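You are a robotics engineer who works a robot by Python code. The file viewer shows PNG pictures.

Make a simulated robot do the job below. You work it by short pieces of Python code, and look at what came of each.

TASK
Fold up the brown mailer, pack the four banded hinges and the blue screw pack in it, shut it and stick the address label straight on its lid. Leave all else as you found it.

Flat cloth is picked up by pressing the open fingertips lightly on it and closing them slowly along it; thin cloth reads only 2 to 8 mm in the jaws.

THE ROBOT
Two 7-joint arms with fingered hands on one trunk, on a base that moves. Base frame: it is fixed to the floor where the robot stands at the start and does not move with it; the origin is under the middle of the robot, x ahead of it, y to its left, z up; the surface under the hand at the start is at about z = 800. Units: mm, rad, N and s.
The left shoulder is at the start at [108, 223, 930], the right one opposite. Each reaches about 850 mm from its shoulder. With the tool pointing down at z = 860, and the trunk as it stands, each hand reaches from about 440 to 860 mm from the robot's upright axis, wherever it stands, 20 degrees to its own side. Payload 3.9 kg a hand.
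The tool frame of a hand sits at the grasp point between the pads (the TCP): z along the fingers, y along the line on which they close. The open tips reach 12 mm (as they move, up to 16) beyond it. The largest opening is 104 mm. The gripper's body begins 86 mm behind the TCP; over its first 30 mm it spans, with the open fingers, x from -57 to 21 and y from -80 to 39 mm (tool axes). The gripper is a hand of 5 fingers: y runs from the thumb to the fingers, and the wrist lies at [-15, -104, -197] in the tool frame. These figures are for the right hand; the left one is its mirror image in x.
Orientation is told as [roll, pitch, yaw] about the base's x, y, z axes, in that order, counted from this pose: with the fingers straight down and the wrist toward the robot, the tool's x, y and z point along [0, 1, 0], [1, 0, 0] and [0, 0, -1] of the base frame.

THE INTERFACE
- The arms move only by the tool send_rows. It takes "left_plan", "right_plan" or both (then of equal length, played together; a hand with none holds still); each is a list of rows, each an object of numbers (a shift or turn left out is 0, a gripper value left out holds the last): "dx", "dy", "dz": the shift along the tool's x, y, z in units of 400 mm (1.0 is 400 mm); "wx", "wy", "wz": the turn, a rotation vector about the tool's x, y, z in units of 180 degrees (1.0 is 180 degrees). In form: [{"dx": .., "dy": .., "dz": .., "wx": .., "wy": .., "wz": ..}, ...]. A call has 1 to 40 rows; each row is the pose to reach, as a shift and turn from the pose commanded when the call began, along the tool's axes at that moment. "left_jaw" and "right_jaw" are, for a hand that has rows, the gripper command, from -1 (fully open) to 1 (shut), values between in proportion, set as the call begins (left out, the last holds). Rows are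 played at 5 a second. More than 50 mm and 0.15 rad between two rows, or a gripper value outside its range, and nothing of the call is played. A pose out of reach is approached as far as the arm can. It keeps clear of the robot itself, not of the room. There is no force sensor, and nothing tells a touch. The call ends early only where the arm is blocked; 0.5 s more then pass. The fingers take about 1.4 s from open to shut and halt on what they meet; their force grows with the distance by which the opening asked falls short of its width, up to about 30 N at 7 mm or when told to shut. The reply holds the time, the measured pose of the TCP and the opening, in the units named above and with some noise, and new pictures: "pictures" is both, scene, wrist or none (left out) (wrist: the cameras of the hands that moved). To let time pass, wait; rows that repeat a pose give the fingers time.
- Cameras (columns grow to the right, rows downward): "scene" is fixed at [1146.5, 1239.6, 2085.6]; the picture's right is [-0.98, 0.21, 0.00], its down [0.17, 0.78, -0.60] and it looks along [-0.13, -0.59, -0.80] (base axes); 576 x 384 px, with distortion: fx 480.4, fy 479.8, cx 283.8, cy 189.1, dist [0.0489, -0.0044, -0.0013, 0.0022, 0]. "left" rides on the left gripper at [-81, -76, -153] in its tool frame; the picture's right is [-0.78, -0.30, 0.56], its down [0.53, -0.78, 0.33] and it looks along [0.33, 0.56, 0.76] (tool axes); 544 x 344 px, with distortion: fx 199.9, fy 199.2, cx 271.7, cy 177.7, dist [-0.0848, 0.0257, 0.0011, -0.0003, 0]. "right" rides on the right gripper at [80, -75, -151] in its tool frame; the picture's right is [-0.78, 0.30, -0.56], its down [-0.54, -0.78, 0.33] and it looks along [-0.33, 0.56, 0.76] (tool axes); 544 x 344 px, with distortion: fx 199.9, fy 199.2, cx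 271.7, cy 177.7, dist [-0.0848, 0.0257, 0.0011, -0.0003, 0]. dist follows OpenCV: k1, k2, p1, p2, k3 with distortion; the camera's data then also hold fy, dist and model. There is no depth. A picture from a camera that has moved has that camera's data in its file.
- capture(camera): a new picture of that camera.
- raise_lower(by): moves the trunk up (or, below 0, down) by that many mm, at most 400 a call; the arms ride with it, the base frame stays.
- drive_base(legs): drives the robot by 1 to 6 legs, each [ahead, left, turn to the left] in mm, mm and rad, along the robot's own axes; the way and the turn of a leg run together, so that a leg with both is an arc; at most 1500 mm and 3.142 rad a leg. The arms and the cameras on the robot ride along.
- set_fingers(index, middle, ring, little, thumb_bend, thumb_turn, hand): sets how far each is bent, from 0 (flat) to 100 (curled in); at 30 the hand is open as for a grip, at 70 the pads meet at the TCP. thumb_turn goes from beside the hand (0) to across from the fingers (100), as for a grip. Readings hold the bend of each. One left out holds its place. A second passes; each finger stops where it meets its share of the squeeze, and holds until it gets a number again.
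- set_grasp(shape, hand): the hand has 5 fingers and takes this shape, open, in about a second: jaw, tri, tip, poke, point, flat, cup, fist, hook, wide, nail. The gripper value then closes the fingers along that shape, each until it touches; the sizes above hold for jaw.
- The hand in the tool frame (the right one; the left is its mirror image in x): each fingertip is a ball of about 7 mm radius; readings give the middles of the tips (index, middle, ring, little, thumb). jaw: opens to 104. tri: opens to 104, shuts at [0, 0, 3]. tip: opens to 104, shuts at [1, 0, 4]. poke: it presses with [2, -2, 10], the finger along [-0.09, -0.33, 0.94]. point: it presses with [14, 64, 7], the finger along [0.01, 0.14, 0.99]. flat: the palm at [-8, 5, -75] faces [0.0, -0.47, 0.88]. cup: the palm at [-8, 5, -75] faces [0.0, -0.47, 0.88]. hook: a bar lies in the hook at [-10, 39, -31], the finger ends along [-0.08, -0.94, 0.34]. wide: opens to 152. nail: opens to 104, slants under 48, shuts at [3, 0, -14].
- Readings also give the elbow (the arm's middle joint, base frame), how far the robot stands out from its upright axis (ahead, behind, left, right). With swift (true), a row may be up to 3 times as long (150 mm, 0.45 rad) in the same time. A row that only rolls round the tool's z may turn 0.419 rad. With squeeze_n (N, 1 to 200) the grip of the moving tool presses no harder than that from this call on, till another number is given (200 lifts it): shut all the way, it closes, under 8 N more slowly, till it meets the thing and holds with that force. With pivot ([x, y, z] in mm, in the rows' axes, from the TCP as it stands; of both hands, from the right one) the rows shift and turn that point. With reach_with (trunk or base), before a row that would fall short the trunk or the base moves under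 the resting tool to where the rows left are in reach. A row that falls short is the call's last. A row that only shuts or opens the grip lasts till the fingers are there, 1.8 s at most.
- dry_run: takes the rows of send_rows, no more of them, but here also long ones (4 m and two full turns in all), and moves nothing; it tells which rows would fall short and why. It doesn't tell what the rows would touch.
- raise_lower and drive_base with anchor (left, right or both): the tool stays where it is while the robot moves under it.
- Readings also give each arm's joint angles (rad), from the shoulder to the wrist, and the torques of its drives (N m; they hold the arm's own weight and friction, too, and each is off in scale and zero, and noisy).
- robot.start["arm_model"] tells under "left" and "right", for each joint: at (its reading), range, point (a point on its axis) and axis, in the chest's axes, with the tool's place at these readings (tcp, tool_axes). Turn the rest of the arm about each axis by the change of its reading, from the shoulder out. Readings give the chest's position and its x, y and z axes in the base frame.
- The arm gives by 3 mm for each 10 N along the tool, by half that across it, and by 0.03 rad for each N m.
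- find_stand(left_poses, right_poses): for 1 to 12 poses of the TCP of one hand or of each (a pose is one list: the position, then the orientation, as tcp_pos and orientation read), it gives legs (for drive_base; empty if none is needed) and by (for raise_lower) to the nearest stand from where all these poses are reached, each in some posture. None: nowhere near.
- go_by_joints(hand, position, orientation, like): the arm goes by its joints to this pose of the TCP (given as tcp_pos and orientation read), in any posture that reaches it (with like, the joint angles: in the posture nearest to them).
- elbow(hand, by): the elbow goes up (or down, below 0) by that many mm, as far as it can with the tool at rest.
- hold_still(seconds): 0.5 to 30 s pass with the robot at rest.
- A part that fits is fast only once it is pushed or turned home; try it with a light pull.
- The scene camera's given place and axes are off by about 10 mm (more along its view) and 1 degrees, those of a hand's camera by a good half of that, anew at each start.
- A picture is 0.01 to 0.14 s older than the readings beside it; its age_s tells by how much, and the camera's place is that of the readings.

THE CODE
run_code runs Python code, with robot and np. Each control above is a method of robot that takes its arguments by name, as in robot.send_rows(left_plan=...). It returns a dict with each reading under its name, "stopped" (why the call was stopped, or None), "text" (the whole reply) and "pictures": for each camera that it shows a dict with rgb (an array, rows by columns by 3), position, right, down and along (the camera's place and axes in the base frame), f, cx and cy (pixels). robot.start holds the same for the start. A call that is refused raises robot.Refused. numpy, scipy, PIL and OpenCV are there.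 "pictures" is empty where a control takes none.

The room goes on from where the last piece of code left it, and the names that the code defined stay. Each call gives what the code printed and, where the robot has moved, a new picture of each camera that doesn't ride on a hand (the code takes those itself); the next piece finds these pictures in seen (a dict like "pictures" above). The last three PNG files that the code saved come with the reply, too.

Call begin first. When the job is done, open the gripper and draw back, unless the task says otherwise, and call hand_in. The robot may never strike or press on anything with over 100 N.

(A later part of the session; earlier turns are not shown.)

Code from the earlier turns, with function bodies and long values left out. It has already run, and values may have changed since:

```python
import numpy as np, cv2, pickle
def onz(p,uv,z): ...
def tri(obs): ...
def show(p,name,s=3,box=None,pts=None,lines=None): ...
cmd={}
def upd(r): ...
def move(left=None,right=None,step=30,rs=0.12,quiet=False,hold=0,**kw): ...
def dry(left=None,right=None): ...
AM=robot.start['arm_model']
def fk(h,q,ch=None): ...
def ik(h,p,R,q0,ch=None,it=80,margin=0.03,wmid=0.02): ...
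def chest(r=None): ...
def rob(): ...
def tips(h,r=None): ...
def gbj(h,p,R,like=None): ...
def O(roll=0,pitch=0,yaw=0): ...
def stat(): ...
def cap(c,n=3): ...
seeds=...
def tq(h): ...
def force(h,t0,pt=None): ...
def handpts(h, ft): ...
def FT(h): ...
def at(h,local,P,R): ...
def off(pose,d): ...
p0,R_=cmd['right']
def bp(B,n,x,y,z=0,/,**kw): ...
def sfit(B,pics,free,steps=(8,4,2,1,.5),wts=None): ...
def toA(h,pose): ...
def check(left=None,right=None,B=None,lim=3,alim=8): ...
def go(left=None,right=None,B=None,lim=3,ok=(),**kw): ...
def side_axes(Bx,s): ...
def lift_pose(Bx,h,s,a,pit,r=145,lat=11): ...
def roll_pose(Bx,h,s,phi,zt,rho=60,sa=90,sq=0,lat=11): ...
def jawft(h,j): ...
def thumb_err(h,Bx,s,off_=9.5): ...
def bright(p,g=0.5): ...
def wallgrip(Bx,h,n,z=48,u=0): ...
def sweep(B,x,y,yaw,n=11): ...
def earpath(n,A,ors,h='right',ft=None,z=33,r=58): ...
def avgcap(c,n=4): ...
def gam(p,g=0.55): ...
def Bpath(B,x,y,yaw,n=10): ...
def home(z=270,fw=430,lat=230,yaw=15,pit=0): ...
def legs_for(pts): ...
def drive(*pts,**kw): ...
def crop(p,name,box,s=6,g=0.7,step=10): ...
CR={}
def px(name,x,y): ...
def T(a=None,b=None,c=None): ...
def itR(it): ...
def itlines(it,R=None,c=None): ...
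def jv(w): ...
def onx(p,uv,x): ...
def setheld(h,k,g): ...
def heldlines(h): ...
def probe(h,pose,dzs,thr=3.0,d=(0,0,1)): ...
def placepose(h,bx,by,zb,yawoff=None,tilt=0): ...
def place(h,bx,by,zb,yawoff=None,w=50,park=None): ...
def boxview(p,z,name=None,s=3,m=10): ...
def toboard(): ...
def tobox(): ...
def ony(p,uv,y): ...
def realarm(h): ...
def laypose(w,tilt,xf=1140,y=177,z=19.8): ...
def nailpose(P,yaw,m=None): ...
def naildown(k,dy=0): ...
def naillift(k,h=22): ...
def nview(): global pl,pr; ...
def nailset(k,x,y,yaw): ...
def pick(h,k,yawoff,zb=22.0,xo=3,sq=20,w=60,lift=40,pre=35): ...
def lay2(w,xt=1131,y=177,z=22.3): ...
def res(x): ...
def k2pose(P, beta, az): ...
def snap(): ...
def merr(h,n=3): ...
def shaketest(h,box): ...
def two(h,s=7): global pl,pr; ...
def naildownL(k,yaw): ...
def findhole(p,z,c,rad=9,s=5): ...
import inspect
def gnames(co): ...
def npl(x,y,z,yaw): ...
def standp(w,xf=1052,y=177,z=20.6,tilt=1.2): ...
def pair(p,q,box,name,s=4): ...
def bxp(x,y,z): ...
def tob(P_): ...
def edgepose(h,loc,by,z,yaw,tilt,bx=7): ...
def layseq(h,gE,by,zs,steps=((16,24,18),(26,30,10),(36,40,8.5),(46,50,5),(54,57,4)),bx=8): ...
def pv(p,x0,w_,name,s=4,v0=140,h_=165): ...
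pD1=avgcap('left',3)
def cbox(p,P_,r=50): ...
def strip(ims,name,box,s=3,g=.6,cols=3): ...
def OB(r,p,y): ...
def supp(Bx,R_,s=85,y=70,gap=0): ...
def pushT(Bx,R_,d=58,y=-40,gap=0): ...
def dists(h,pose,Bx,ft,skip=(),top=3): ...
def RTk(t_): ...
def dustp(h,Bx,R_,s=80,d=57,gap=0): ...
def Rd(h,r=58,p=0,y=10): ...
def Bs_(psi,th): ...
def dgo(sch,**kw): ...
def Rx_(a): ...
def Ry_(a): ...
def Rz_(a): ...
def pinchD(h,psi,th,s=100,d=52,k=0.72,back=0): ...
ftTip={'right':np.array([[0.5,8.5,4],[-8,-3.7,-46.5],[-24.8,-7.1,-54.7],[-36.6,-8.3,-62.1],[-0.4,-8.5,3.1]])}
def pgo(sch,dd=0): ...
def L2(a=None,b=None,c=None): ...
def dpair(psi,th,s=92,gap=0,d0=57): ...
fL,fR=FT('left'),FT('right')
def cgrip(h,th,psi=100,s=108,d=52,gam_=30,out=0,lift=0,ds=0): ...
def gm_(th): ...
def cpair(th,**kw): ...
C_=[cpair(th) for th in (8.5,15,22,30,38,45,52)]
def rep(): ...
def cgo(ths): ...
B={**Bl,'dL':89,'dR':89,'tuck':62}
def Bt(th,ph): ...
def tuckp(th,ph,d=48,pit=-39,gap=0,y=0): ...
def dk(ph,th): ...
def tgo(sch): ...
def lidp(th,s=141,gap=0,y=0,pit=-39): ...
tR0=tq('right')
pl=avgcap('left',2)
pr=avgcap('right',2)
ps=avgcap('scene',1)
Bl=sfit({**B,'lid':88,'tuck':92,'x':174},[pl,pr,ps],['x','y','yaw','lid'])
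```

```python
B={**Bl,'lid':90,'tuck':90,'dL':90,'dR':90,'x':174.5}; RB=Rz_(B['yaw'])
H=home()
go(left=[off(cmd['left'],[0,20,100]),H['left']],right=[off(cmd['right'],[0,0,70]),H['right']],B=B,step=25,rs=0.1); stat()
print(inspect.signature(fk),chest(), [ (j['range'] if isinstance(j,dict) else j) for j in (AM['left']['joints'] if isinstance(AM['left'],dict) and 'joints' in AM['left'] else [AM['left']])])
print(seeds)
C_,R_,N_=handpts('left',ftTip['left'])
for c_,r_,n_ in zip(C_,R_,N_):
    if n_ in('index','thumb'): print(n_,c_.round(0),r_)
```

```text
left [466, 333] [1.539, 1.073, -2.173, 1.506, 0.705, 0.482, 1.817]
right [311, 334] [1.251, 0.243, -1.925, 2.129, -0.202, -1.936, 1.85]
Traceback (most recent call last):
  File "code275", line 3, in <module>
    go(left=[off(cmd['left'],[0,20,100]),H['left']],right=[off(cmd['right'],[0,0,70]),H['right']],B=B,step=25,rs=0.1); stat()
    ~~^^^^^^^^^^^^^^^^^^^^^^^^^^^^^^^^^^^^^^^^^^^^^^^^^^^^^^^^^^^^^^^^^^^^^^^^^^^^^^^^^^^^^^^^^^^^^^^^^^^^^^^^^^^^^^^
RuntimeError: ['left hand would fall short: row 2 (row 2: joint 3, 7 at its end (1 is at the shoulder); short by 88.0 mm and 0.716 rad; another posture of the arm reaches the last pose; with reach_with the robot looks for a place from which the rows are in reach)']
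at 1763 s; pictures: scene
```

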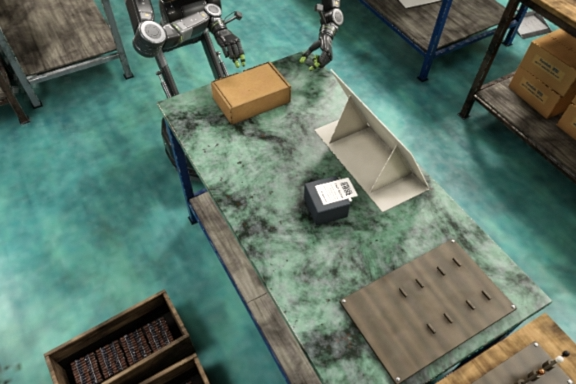

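```python
go(left=[off(cmd['left'],[0,20,100]),(np.array([110,260,300.]),cmd['left'][1])],right=[off(cmd['right'],[0,0,70]),H['right']],B=B,step=25,rs=0.1); stat()
r_=toA('left',(H['left'][0]+[0,0,20],H['left'][1])); stat()
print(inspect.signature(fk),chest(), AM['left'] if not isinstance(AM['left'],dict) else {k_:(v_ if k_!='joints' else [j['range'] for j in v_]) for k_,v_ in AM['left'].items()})
print(seeds)
C_,R_,N_=handpts('left',ftTip['left'])
for c_,r_,n_ in zip(C_,R_,N_):
    if n_ in('index','thumb'): print(n_,c_.round(0),r_)
```

```text
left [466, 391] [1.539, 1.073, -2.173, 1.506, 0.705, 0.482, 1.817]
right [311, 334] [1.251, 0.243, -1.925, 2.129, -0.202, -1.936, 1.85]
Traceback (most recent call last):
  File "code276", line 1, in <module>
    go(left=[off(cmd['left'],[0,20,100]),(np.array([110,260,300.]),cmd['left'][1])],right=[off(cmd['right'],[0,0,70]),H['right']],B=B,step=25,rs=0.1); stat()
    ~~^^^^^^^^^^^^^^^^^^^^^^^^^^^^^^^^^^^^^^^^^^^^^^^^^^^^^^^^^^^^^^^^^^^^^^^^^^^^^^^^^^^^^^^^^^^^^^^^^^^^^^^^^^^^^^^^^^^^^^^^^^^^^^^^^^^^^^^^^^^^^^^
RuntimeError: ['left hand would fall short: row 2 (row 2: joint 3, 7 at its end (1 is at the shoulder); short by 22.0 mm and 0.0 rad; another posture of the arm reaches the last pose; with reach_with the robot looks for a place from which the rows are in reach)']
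at 1763 s; pictures: scene
```

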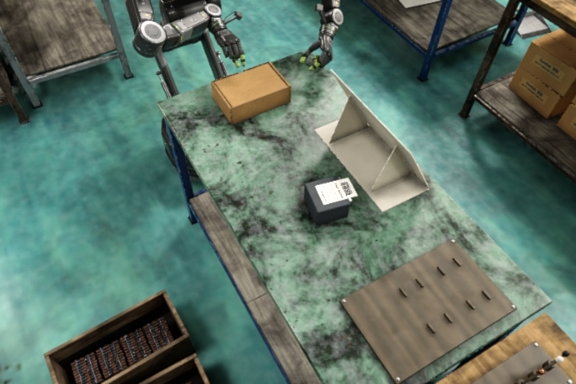

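```python
go(left=[off(cmd['left'],[0,20,100]),off(cmd['left'],[0,10,175])],right=[off(cmd['right'],[0,0,70]),H['right']],B=B,step=25,rs=0.1)
drive((-480,-25)); H=home(); stat()
r_=toA('left',(H['left'][0]+[0,0,20],H['left'][1])); stat()
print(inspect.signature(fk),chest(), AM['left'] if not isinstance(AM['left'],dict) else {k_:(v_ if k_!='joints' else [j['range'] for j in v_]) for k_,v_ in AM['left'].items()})
print(seeds)
C_,R_,N_=handpts('left',ftTip['left'])
for c_,r_,n_ in zip(C_,R_,N_):
    if n_ in('index','thumb'): print(n_,c_.round(0),r_)
```

```text
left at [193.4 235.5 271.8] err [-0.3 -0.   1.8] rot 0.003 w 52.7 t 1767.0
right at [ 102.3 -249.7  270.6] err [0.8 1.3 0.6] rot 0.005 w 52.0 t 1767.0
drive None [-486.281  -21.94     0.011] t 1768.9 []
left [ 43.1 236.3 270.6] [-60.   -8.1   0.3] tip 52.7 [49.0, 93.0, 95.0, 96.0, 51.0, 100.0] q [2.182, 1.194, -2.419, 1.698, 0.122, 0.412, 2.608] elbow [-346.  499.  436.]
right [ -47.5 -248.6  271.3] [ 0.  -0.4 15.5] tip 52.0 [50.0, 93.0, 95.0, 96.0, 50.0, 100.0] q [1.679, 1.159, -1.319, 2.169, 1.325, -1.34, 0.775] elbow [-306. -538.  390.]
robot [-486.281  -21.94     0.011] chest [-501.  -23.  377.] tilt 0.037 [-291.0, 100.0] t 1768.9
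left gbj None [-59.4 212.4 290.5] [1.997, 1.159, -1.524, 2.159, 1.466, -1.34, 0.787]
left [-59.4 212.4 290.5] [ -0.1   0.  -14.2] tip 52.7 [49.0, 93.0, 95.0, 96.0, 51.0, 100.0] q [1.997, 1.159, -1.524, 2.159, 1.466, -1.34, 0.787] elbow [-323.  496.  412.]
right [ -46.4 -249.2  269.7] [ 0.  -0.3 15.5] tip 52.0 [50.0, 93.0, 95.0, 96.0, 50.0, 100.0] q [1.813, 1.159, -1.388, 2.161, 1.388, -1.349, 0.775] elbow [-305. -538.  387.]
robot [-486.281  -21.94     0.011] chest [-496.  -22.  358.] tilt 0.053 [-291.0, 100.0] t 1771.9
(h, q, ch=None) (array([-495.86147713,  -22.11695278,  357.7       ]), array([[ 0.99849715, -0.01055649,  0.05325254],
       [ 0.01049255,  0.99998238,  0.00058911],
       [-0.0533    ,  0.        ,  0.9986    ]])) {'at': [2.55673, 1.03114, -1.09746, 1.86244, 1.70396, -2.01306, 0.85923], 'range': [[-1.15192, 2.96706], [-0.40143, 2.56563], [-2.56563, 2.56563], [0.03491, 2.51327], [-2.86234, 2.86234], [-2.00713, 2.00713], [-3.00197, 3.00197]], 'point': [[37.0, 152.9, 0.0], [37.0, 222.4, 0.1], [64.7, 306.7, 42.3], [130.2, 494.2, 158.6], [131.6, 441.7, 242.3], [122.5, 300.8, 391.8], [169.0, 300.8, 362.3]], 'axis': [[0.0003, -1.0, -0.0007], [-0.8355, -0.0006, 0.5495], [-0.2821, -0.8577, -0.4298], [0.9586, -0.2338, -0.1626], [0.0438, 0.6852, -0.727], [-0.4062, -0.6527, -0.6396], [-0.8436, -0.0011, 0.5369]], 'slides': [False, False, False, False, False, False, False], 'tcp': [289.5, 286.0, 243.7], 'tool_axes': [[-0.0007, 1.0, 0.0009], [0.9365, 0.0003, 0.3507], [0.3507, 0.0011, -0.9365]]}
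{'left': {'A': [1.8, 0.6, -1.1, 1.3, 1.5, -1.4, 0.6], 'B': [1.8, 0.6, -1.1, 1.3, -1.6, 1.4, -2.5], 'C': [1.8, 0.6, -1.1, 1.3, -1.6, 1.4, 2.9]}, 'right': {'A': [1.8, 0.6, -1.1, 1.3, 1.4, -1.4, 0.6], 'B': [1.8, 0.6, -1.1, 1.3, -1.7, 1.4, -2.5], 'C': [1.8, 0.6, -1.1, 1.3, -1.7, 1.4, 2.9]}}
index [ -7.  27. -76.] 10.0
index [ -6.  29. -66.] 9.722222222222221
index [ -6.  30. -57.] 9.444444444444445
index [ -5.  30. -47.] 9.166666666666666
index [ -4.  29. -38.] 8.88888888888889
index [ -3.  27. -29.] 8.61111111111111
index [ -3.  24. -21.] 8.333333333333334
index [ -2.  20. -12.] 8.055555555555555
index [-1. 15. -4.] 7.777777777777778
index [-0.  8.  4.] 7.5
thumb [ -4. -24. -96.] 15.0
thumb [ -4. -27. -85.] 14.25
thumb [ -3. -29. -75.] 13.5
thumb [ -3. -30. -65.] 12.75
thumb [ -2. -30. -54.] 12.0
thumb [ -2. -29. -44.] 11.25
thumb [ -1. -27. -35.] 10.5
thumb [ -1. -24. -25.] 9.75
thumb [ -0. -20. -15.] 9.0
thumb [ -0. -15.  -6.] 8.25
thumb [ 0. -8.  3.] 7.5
at 1772 s; pictures: scene
```

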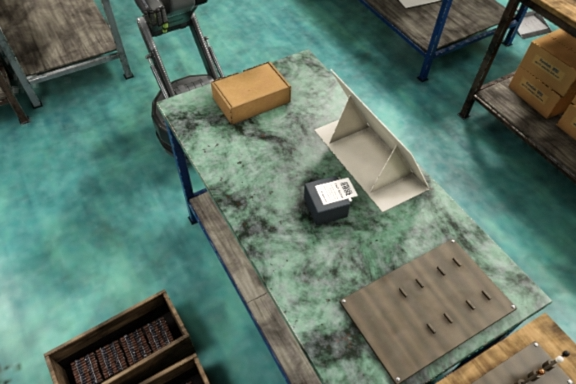

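```python
def chest_at(x,y,hd,z=365):
    return (np.array([x,y,z])+Rz_(hd)@[-15,0,0],Rz_(hd))
rngs=np.array(AM['left']['range']); rg=np.random.default_rng(1)
def iks(h,pose,ch,n=24):
    out=[]
    for i_ in range(n):
        q0_=np.array([rg.uniform(0.3,2),rg.uniform(0,1),rg.uniform(-1.8,0.3),rg.uniform(0.8,2),rg.uniform(-2.5,2.5),rg.uniform(-1.5,1.5),rg.uniform(-2.7,2.7)])
        q_,e_,er_,pts_=ik(h,np.array(pose[0],float),pose[1],q0_,ch=ch)
        if e_<1 and er_<0.01: out.append((round(float(np.min(np.minimum(q_-rngs[:,0],rngs[:,1]-q_))),2),np.round(q_,2).tolist(),pts_[3].round().tolist()))
    out.sort(reverse=True); res_=[]
    for o_ in out:
        if all(np.abs(np.array(o_[1])-r_[1]).max()>0.6 for r_ in res_): res_.append(o_)
    return res_
uL=np.array([0.203,0.979,0]); vL=np.array([0.979,-0.203,0]); DL=np.array([798.1,49.5,74.3])
PP=DL-11*uL-14*vL
for hd,bx_ in ((-120,1050),(-90,950),(-140,1100)):
    print(hd); 
    for r_ in iks('left',(PP,O(0,90,15)),chest_at(bx_,640,hd)): print('  ',r_)
print('box')
for o_ in ((O(0,90,117)),Ry_(30)@O(0,90,117),Ry_(30)@O(0,90,140)):
    for r_ in iks('left',(bxp(-40,5,130),o_),chest_at(-330,-20,0)): print('  ',r_)
    print()
```

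```text
-120
   (0.95, [1.06, 0.58, -1.34, 1.36, -1.92, 0.5, -0.06], [1249.0, 211.0, 231.0])
   (0.59, [0.63, 0.27, -0.46, 1.36, -2.27, 0.98, -0.47], [1198.0, 296.0, 118.0])
   (0.46, [1.51, 0.52, -2.1, 1.36, -1.86, 0.09, 0.39], [1215.0, 183.0, 338.0])
   (0.41, [0.55, 0.01, -0.1, 1.36, 0.65, -1.18, 2.44], [1139.0, 344.0, 97.0])
   (0.38, [1.56, 0.5, -2.19, 1.36, 1.04, -0.04, -2.45], [1207.0, 183.0, 350.0])
   (0.3, [1.59, 0.47, -2.26, 1.36, -0.36, -0.02, -0.99], [1199.0, 183.0, 360.0])
   (0.28, [1.6, 0.47, -2.28, 1.36, 2.44, 0.03, 2.5], [1197.0, 183.0, 363.0])
-90
   (0.49, [1.27, 0.09, -1.69, 0.93, 2.13, -0.52, 2.23], [1181.0, 305.0, 267.0])
   (0.49, [1.24, 0.09, -1.62, 0.93, -1.1, 0.55, -0.88], [1181.0, 307.0, 259.0])
   (0.34, [0.88, -0.06, -0.76, 0.93, -1.96, 0.97, -0.86], [1139.0, 358.0, 168.0])
   (0.33, [1.51, -0.01, -2.23, 0.93, 0.02, 0.38, -1.47], [1153.0, 292.0, 332.0])
   (0.27, [0.82, -0.13, -0.57, 0.93, 1.02, -1.06, 2.23], [1119.0, 370.0, 157.0])
   (0.06, [1.6, -0.11, -2.51, 0.94, -2.52, -0.43, 1.32], [1126.0, 293.0, 359.0])
-140
   (0.62, [0.89, 0.94, -1.19, 1.58, -2.24, 0.49, 0.35], [1262.0, 154.0, 241.0])
   (0.61, [1.42, 0.94, -1.96, 1.58, 0.55, -0.25, -2.09], [1232.0, 130.0, 327.0])
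   (0.59, [0.49, 0.7, -0.51, 1.58, -2.27, 0.79, -0.06], [1252.0, 211.0, 148.0])
   (0.48, [0.39, 0.12, 0.19, 1.58, 0.57, -1.23, 2.52], [1144.0, 331.0, 73.0])
   (0.2, [1.68, 0.83, -2.37, 1.58, -0.18, -0.21, -1.15], [1198.0, 129.0, 376.0])
   (0.09, [1.74, 0.78, -2.48, 1.58, 2.73, 0.23, 2.3], [1185.0, 131.0, 390.0])
box
   (0.48, [1.4, 0.84, -1.81, 2.03, -2.15, 0.4, 0.38], [-79.0, 433.0, 321.0])
   (0.48, [0.8, 0.78, -1.07, 2.03, -2.05, 0.79, -0.03], [-126.0, 421.0, 201.0])
   (0.48, [0.36, 0.38, -0.43, 2.03, -2.19, 1.29, -0.38], [-183.0, 317.0, 84.0])
   (0.47, [1.62, 0.78, -2.09, 2.03, 0.73, -0.26, -2.39], [-62.0, 419.0, 369.0])
   (0.42, [0.27, 0.13, -0.22, 2.03, 0.83, -1.51, 2.58], [-202.0, 241.0, 57.0])
   (0.26, [1.79, 0.69, -2.31, 2.03, 0.16, -0.18, -1.72], [-49.0, 399.0, 409.0])
   (0.11, [1.89, 0.6, -2.45, 2.03, -0.44, -0.2, -1.04], [-40.0, 377.0, 438.0])
   (0.07, [1.92, 0.57, -2.49, 2.03, 2.56, 0.22, 2.26], [-38.0, 370.0, 446.0])

   (0.69, [1.44, 0.77, -1.7, 1.82, -1.19, 0.72, -0.08], [-61.0, 416.0, 332.0])
   (0.69, [0.95, 0.69, -1.04, 1.82, -1.54, 1.11, 0.02], [-88.0, 398.0, 221.0])
   (0.26, [1.8, 0.66, -2.18, 1.82, 2.43, -0.46, 2.74], [-44.0, 391.0, 414.0])
   (0.06, [2.0, 0.49, -2.5, 1.82, 0.03, 0.38, -1.01], [-34.0, 347.0, 474.0])
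   (0.05, [0.49, 0.07, -0.18, 1.82, 1.0, -1.9, 2.95], [-136.0, 222.0, 87.0])

   (0.51, [1.75, 0.63, -2.01, 2.01, -1.75, 0.63, 0.91], [-36.0, 382.0, 407.0])
   (0.51, [1.74, 0.64, -1.99, 2.01, 1.38, -0.64, -2.23], [-37.0, 383.0, 403.0])
   (0.51, [1.17, 0.67, -1.3, 2.01, 1.22, -1.11, -2.4], [-60.0, 392.0, 265.0])
   (0.51, [1.06, 0.65, -1.18, 2.01, -1.96, 1.2, 0.7], [-66.0, 385.0, 240.0])
at 1772 s; pictures: none, as the robot has not moved
```

```python
def homeU(z=290,fw=440,lat=190):
    x,y,t=rob(); R_=Rz_(np.degrees(t)); return (np.array([x,y,0])+R_@[fw,lat,z],R_@O(0,80,140))
g=homeU(); sol=iks('left',g,chest()); 
for s_ in sol: print(s_)
q_,e_,er_,_=ik('left',g[0],g[1],np.array([1.1,0.7,-1.3,2.0,-1.9,0.6,0.1])); print(np.round(q_,2),e_)
gbj('left',g[0],g[1],like=q_); stat()
pl=avgcap('left',1); show(gam(pl,.8),'a.png',2)
```

```text
(0.18, [2.27, 1.31, -2.0, 2.33, -1.57, 0.89, 0.38], [-378.0, 513.0, 411.0])
(0.18, [2.19, 1.32, -1.91, 2.33, 1.56, -0.92, -2.76], [-377.0, 514.0, 404.0])
(0.18, [1.54, 1.31, -1.19, 2.33, 1.51, -1.09, -2.77], [-364.0, 514.0, 355.0])
(0.18, [1.29, 1.28, -0.92, 2.33, -1.66, 1.17, 0.37], [-356.0, 511.0, 332.0])
(0.18, [0.91, 1.1, -0.44, 2.33, 1.41, -1.42, -2.81], [-333.0, 489.0, 267.0])
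(0.03, [-0.11, 2.54, 0.03, 2.33, -0.17, 0.12, -0.77], [-399.0, 387.0, 619.0])
[ 1.43  1.3  -1.07  2.33 -1.64  1.13  0.37] 0.03360908643752176
left gbj None [-48.8 171.  290.2] [2.044, 1.332, -1.749, 2.339, -1.593, 0.955, 0.379]
left [-48.8 171.  290.2] [  0.6  80.1 141. ] tip 52.7 [49.0, 93.0, 95.0, 96.0, 51.0, 100.0] q [2.044, 1.332, -1.749, 2.339, -1.593, 0.955, 0.379] elbow [-373.  516.  393.]
right [ -46.6 -249.2  269.8] [ 0.  -0.3 15.5] tip 52.0 [50.0, 93.0, 95.0, 96.0, 50.0, 100.0] q [1.81, 1.161, -1.389, 2.161, 1.384, -1.347, 0.777] elbow [-307. -536.  388.]
robot [-486.281  -21.94     0.011] chest [-497.  -23.  358.] tilt 0.052 [-272.0, 119.0] t 1777.1
at 1777 s; pictures: scene, a.png
```

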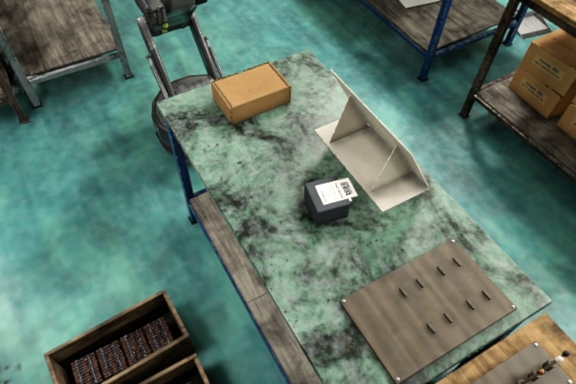

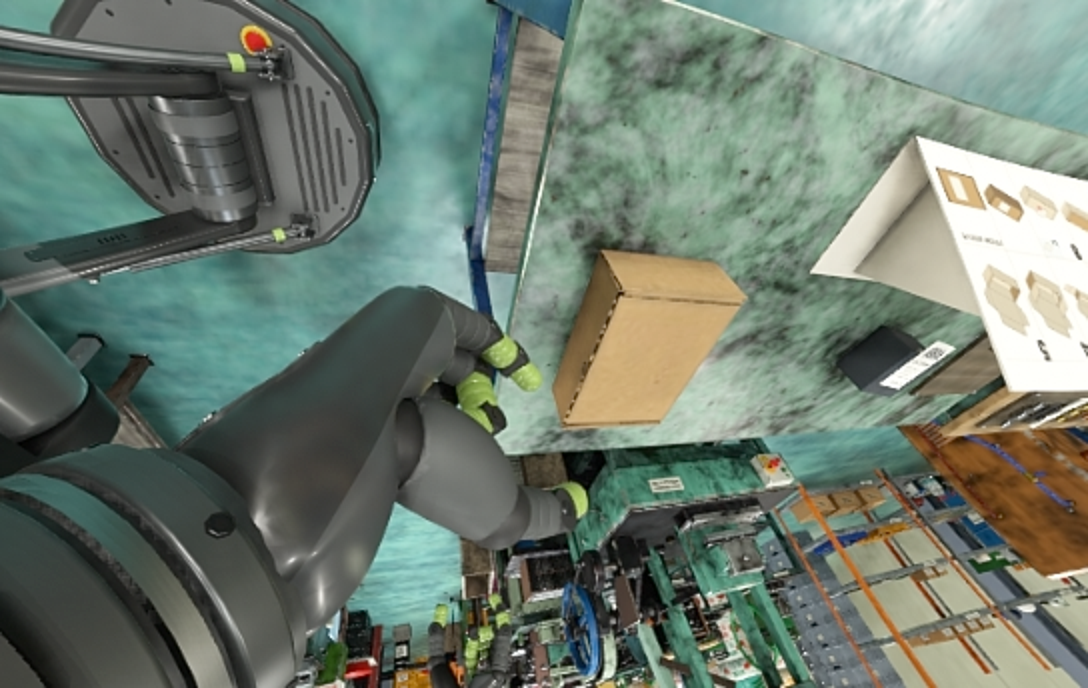

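```python
drive((-440,-20),(0,),(-440,470),(-90,),(-440,810),(620,810)); drive((1070,810),(-120,),(1070,660)); stat(); realarm('left'); realarm('right')
RLab=O(0,90,12)
path=[(np.array([990,110,220.]),O(0,85,15)),(PP+RLab@[0,0,-90]+[0,0,40],RLab),(PP+RLab@[0,0,-45],RLab),(PP,RLab)]
print(dry(left=path)); print(check(left=path,B=B))
```

```text
drive None [615.87  804.148  -1.575] t 1792.2 []
drive None [1071.905  659.207   -2.099] t 1798.1 []
left [1015.6  184.4  289.4] [ 0.2 80.  19.7] tip 52.7 [49.0, 93.0, 95.0, 96.0, 51.0, 100.0] q [2.046, 1.332, -1.749, 2.339, -1.595, 0.96, 0.38] elbow [1478.  287.  393.]
right [650.6 401.2 269.7] [   0.1   -0.2 -105.6] tip 52.0 [50.0, 93.0, 95.0, 96.0, 50.0, 100.0] q [1.81, 1.159, -1.389, 2.161, 1.384, -1.347, 0.775] elbow [540. 773. 388.]
robot [1071.905  659.207   -2.099] chest [1078.  670.  358.] tilt -0.026 [-273.0, 118.0] t 1798.1
left elbow [1476.  290.  392.] nearest pin1 194
right elbow [541. 774. 387.] nearest stand 321
every row is in reach
left fingertips at the last pose, as now bent (base frame): [[724.0, 411.0, 842.0], [691.0, 451.0, 879.0], [673.0, 451.0, 882.0], [660.0, 451.0, 883.0], [723.0, 412.0, 909.0]]
{('l', 2, 'disp:index'): 3, ('l', 3, 'disp:index'): -8, ('l', 3, 'disp:ring'): 2, ('l', 3, 'disp:middle'): -5}
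at 1798 s; pictures: scene
```

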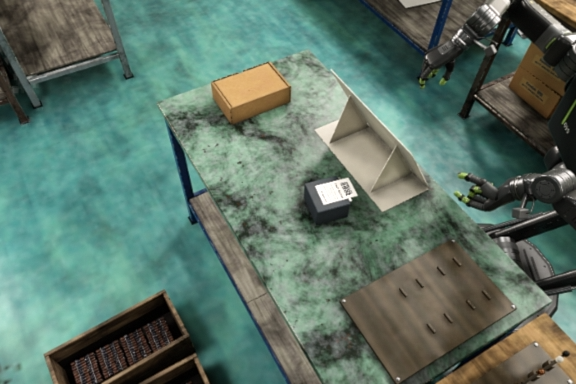

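```python
go(left=path[:2],B=B,step=15,left_jaw=jv(30),hold=2); pA=avgcap('left',3); realarm('left')
go(left=[(PP+RLab@[0,0,-60]+[0,0,-2],RLab)],step=10,hold=2); pB=avgcap('left',3); realarm('left')
crop(pA,'a.png',cbox(pA,(750,0,70),60),8,g=.7); crop(pB,'b.png',cbox(pB,(750,0,70),60),8,g=.7); print(FT('left').round(1))
```

```text
left at [868.1  60.7 115.2] err [-2.1  0.4  0.9] rot 0.005 w 27.9 t 1802.8
left elbow [1328.  207.  329.] nearest pin1 132
left at [839.4  54.9  72.2] err [-1.4  0.9 -0.1] rot 0.006 w 27.9 t 1804.7
left elbow [1292.  204.  302.] nearest stand 122
[[ -0.4  21.5   3.8]
 [  9.8  -3.7 -46.9]
 [ 25.1  -6.7 -56.3]
 [ 36.9  -8.1 -62.1]
 [  0.  -23.2   2.5]]
at 1805 s; pictures: scene, a.png, b.png
```

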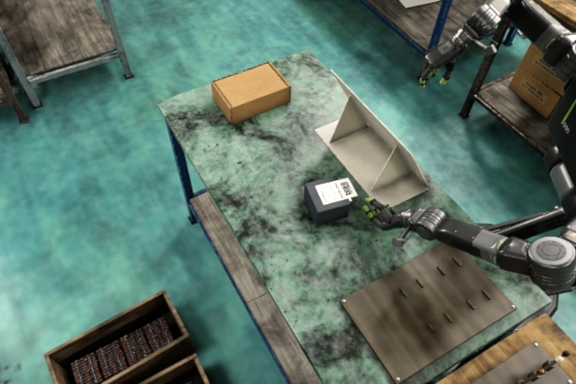

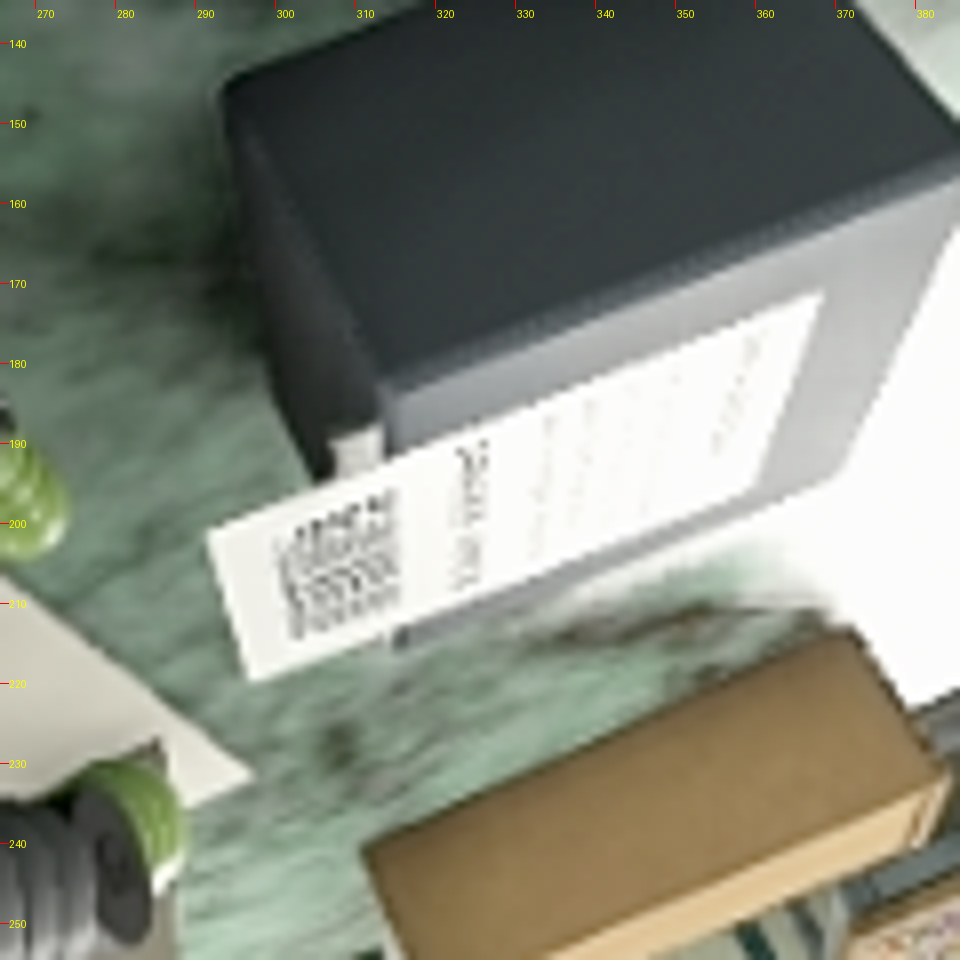

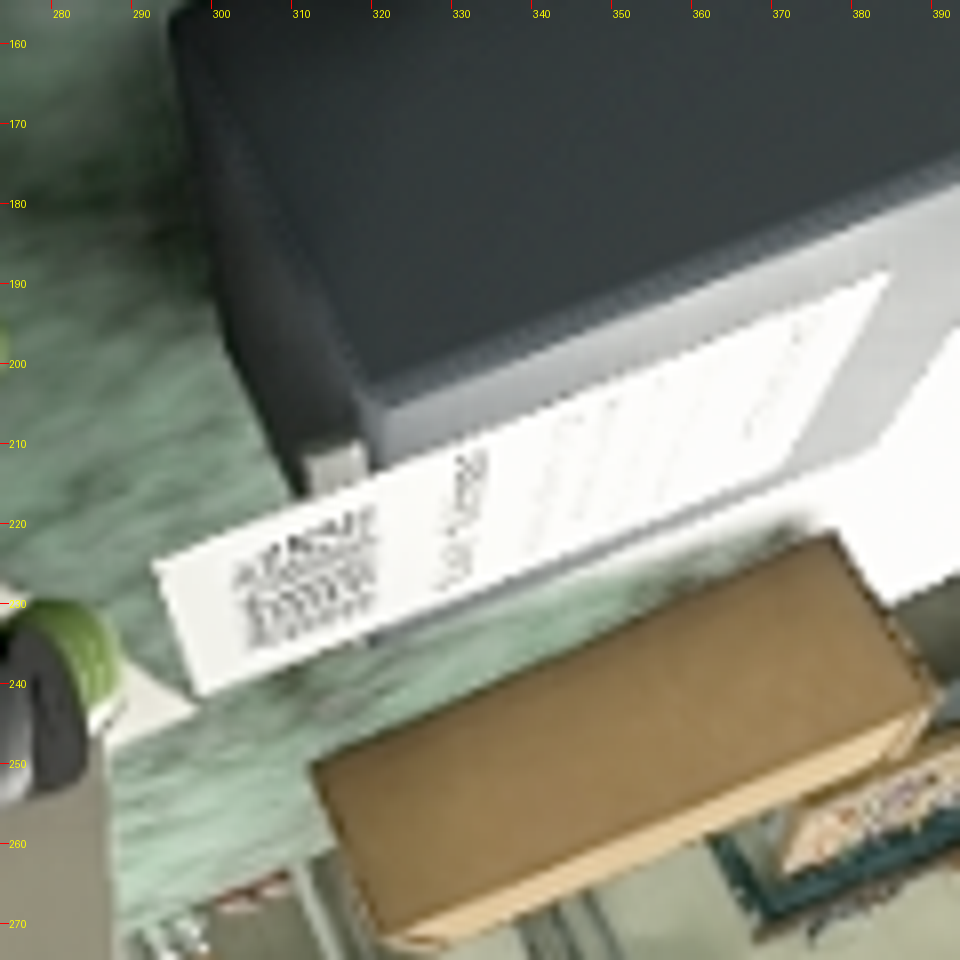

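```python
CR['d1']=((cbox(pD1,(730,10,70),55)),9)
for n_,a_,b_,d_ in (('D',(205,535),(151,565),(638,654)),('C',(250,683),(200,698),(783,342)),('A',(825,289),(893,268),(117,738)),('B',(757,487),(783,465),(280,487)),('bar',(329,438),(302,455),(478,730))):
    ob=[(pA,px('a.png',*a_)),(pB,px('b.png',*b_)),(pD1,px('d1',*d_))]
    X_,r_=tri(ob); print(n_,X_.round(1),np.round(r_,1),tri(ob[:2])[0].round(1), onz(pB,px('b.png',*b_),74)[0].round(1))
```

```text
D [793.3  48.2  72.8] [0.4 0.3 0.1] [789.8  48.7  71.4] [797.4  47.6  74. ]
C [715.6  63.   72.2] [0.5 0.6 0.3] [720.   62.3  73.4] [722.9  62.2  74. ]
A [770.5 -66.8  72.5] [0.3 0.4 0.2] [766.4 -68.   70.9] [775.8 -64.8  74. ]
B [691.  -53.   71.9] [0.5 0.6 0.1] [684.2 -54.3  69.9] [700.9 -50.7  74. ]
bar [799.2  21.4  70.2] [0.2 0.8 0.9] [796.3  21.7  68.5] [810.9  21.   74. ]
at 1805 s; pictures: none, as the robot has not moved
```

```python
DL=np.array([795,48.5,73.]); PP=DL-11.5*uL-27*vL
gLb=at('left',[0,0,3.3],PP,RLab); e=merr('left'); print(e); gLb=off(gLb,-0.7*e)
tL0=tq('left')
go(left=[off(gLb,RLab@[0,0,-35]),gLb],step=6,hold=2); print(tips('left')[[0,4]].round(1),PP.round(1))
pl=avgcap('left',2); ps=avgcap('scene',2)
crop(pl,'a.png',(230,150,400,290),6,g=.7); crop(ps,'c.png',cbox(ps,(770,30,70),35),12,g=.7)
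```

```text
[-1.42738654  0.80293396 -0.13333333]
left at [767.8  43.7  74.1] err [-2.6  0.8  1. ] rot 0.005 w 27.9 t 1808.4
[[764.2  42.5  52.6]
 [765.3  43.2  97.3]] [766.2  42.7  73. ]
at 1808 s; pictures: scene, a.png, c.png
```

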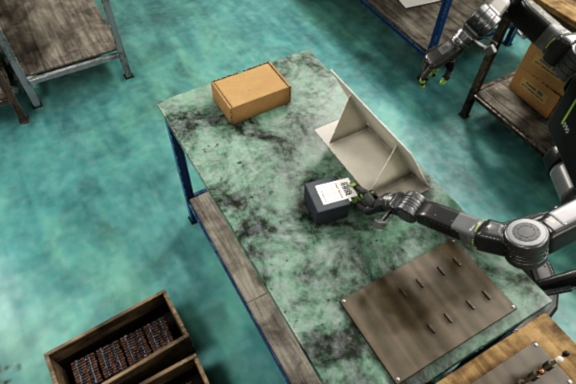

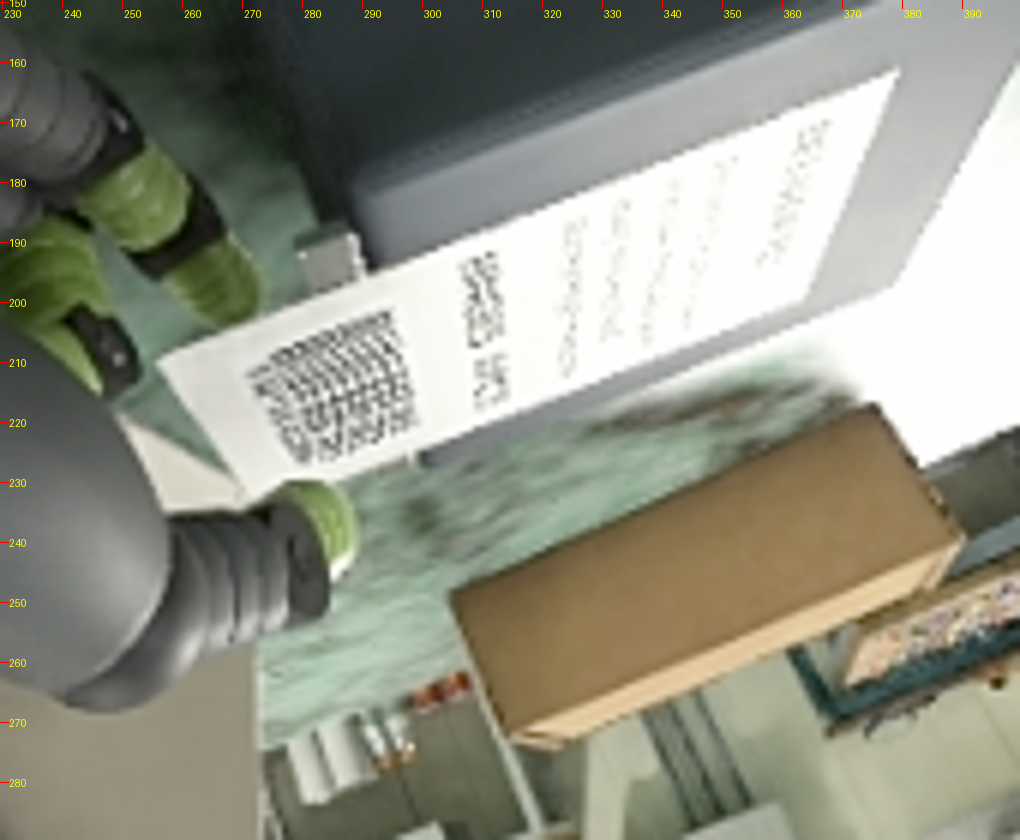

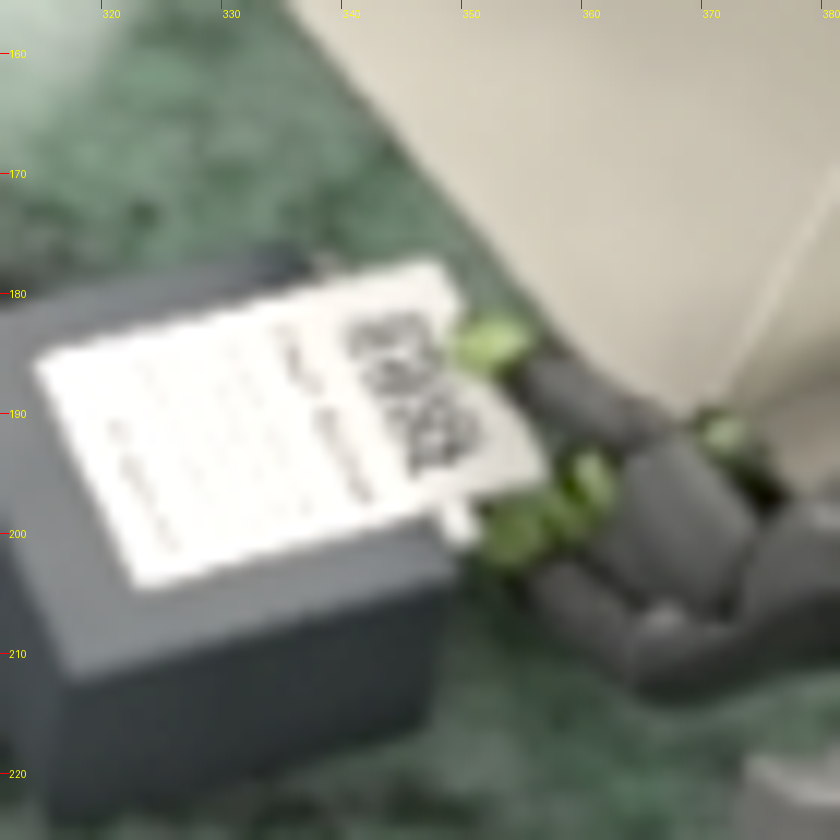

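```python
gLb=off(gLb,[1,-1,-1]); go(left=gLb,left_jaw=jv(10),step=3,hold=2); seq=[cap('left',1)]
go(left=(None,None),left_jaw=1,squeeze_n=10,hold=4); print(tips('left')[[0,4]].round(1)); tL0=tq('left'); seq.append(cap('left',1))
go(left=off(gLb,[0,0,5]),step=2,hold=2); print(tips('left')[[0,4]].round(1),force('left',tL0).round(1)); seq.append(cap('left',1))
strip(seq,'a.png',(240,150,400,260),s=4,g=.9,cols=2)
```

```text
left at [769.2  43.4  72.2] err [-2.3  1.5  0.1] rot 0.005 w 12.8 t 1809.5
left at [769.9  44.3  72.9] err [-1.6  2.4  0.8] rot 0.005 w 0.0 t 1811.2
[[767.1  41.5  69.5]
 [767.1  43.3  80.8]]
left at [768.3  43.6  76.9] err [-3.1  1.8 -0.2] rot 0.004 w 0.9 t 1812.3
[[766.2  40.5  72.7]
 [764.9  42.8  83.5]] [-0.6 -0.9 -3. ]
at 1812 s; pictures: scene, a.png
```

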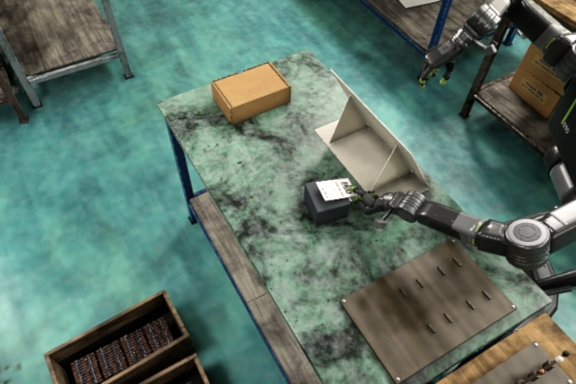

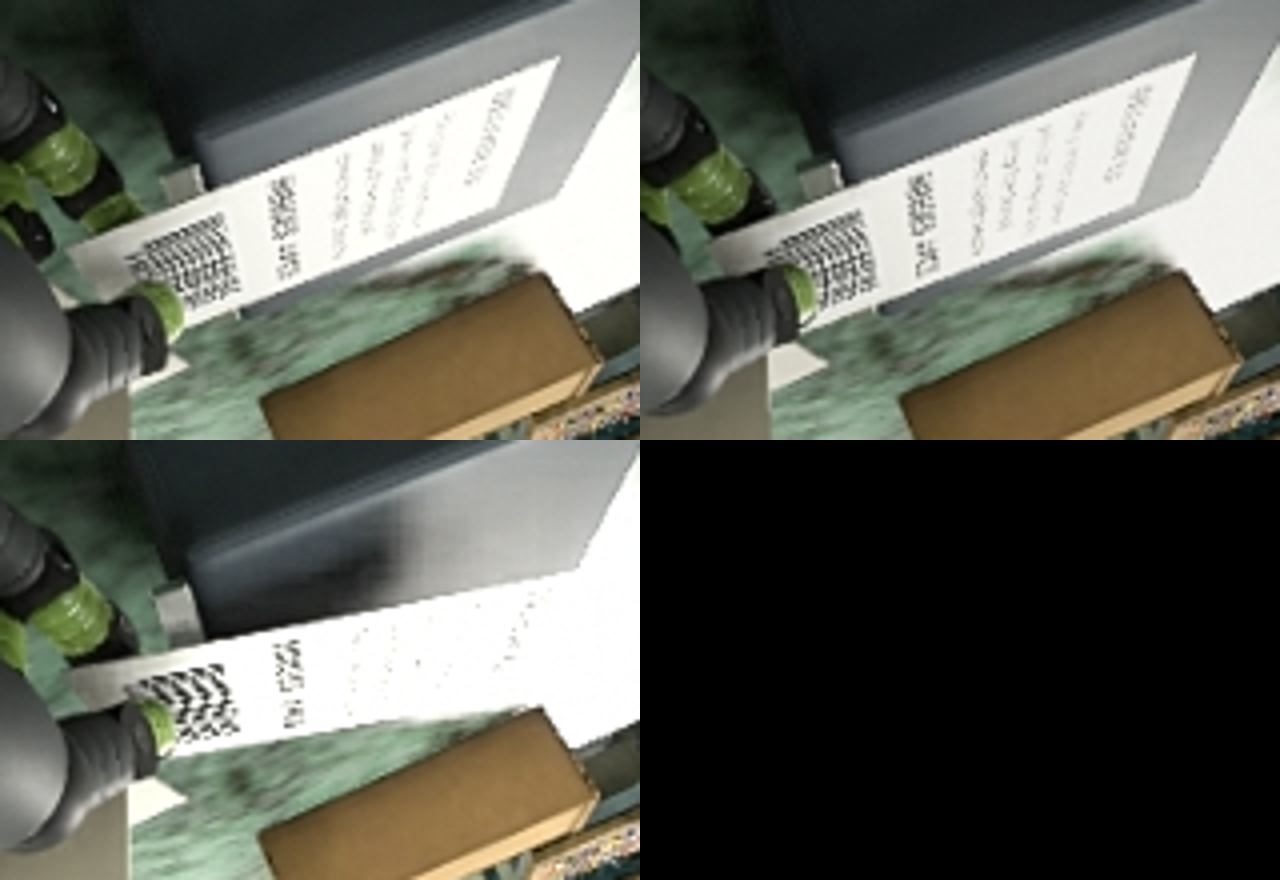

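```python
go(left=off(gLb,[0,0,30]),step=5,hold=2); seq=[cap('left',2)]; print(FT('left')[[0,4]].round(1))
upd(robot.hold_still(seconds=15)); seq.append(cap('left',2)); print(FT('left')[[0,4]].round(1))
strip(seq,'a.png',(240,170,400,280),s=4,g=1.6,cols=2)
ps=avgcap('scene',2); crop(ps,'c.png',cbox(ps,(760,10,100),35),12,g=.9)
```

```text
left at [770.   42.  103.2] err [-1.4  0.1  1.1] rot 0.005 w 1.9 t 1813.9
[[-2.6  4.2  2.7]
 [-1.9 -7.   1.7]]
[[-2.6  3.   3.5]
 [-1.2 -6.7  2.9]]
at 1829 s; pictures: scene, a.png, c.png
```

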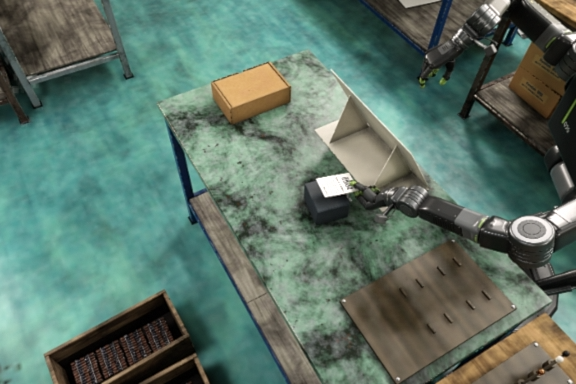

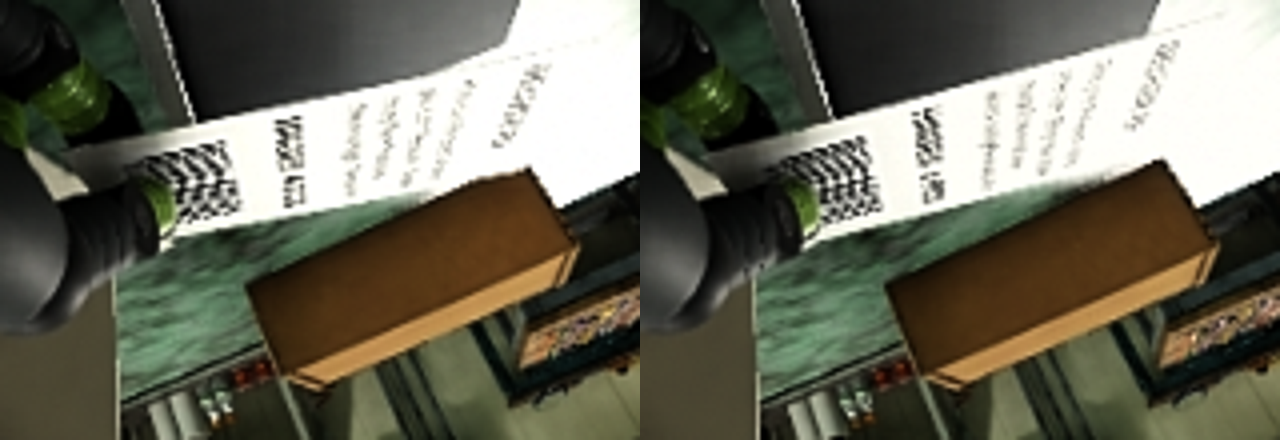

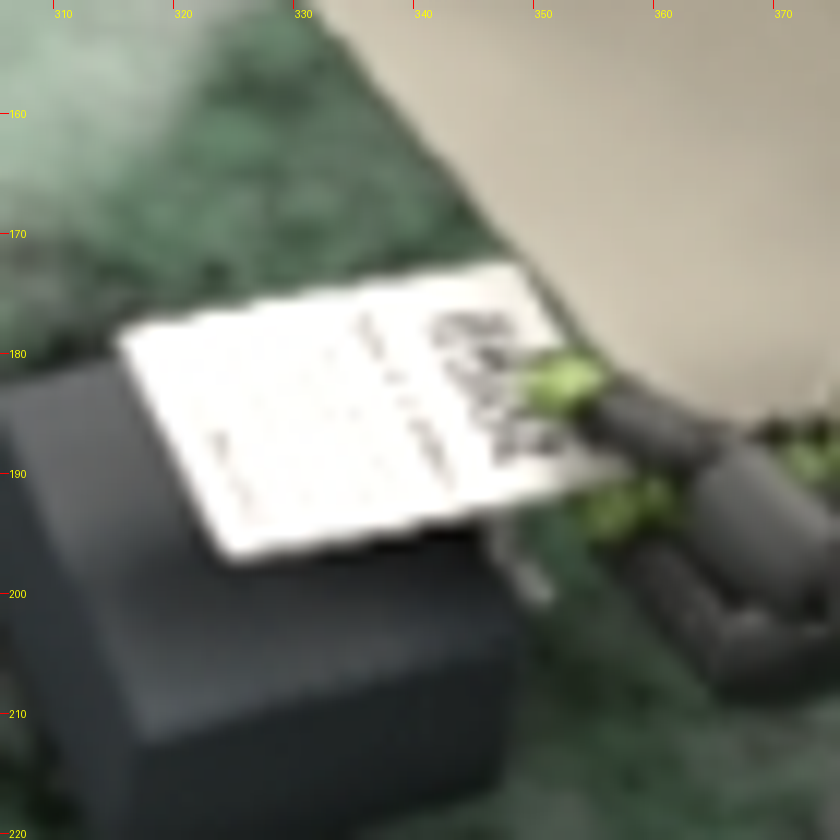

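```python
def jit(n=6,**kw):
    L_=[];seq=[]
    for i_ in range(n):
        move(left=(None,None),hold=2,quiet=True,**kw); kw={}; L_.append(np.r_[FT('left')[0],FT('left')[4]]); seq.append(cap('left',1))
    L_=np.array(L_); print(L_.round(1)); return seq
s1=jit(4); s2=jit(5,squeeze_n=5,left_jaw=1)
strip(s1+s2,'a.png',(245,170,385,260),s=3,g=1.4,cols=3)
```

```text
[[-2.6  3.   3.5 -1.2 -6.7  2.9]
 [-2.6  3.   3.5 -1.2 -6.7  2.9]
 [-2.6  3.   3.5 -1.2 -6.7  2.9]
 [-2.6  3.   3.5 -1.2 -6.7  2.9]]
[[-2.1  3.7  3.6 -1.3 -7.6  3.2]
 [-2.1  3.7  3.6 -1.3 -7.6  3.2]
 [-2.1  3.7  3.6 -1.3 -7.6  3.2]
 [-2.1  3.7  3.6 -1.3 -7.6  3.2]
 [-2.1  3.7  3.6 -1.3 -7.6  3.2]]
at 1835 s; pictures: scene, a.png
```

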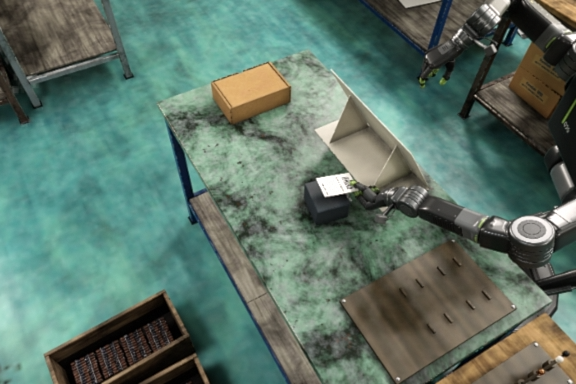

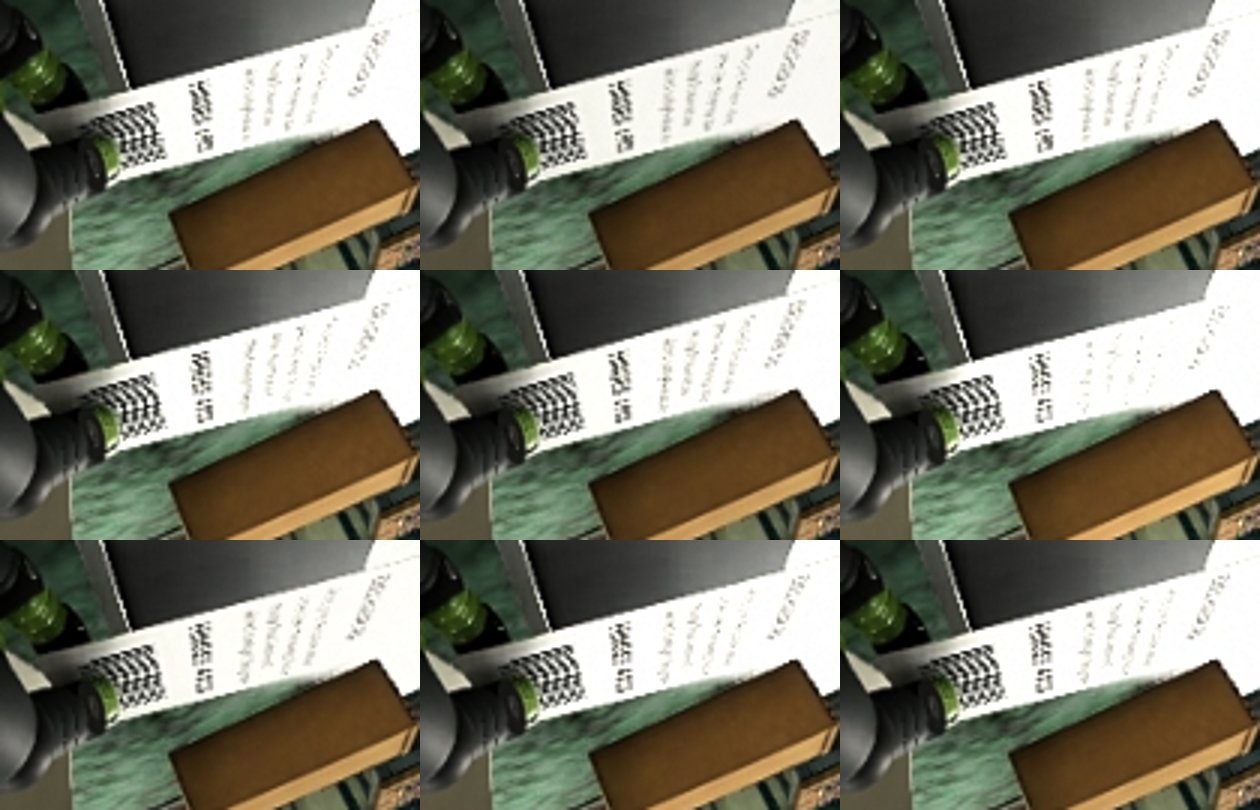

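```python
seq=[cap('left',1)]; upd(robot.hold_still(seconds=30)); seq.append(cap('left',1)); print(FT('left')[[0,4]].round(1))
go(left=[off(gLb,[10,-5,70]),(np.array([900,50,190.]),O(0,88,14))],step=12,hold=1); seq.append(cap('left',1))
go(left=[homeU()],step=12,rs=0.05,hold=2); seq.append(cap('left',1)); print(FT('left')[[0,4]].round(1))
strip(seq,'a.png',(245,160,405,270),s=4,g=1.2,cols=2)
```

```text
[[-1.   2.7  3. ]
 [-0.5 -8.3  3.1]]
left at [897.5  51.6 191.8] err [-2.5  1.6  1.8] rot 0.005 w 0.0 t 1868.8
left at [1011.1  185.5  290.4] err [-2.4  1.9  0.4] rot 0.003 w 0.0 t 1873.4
[[-1.   2.7  3. ]
 [-0.5 -8.3  3.1]]
at 1873 s; pictures: scene, a.png
```

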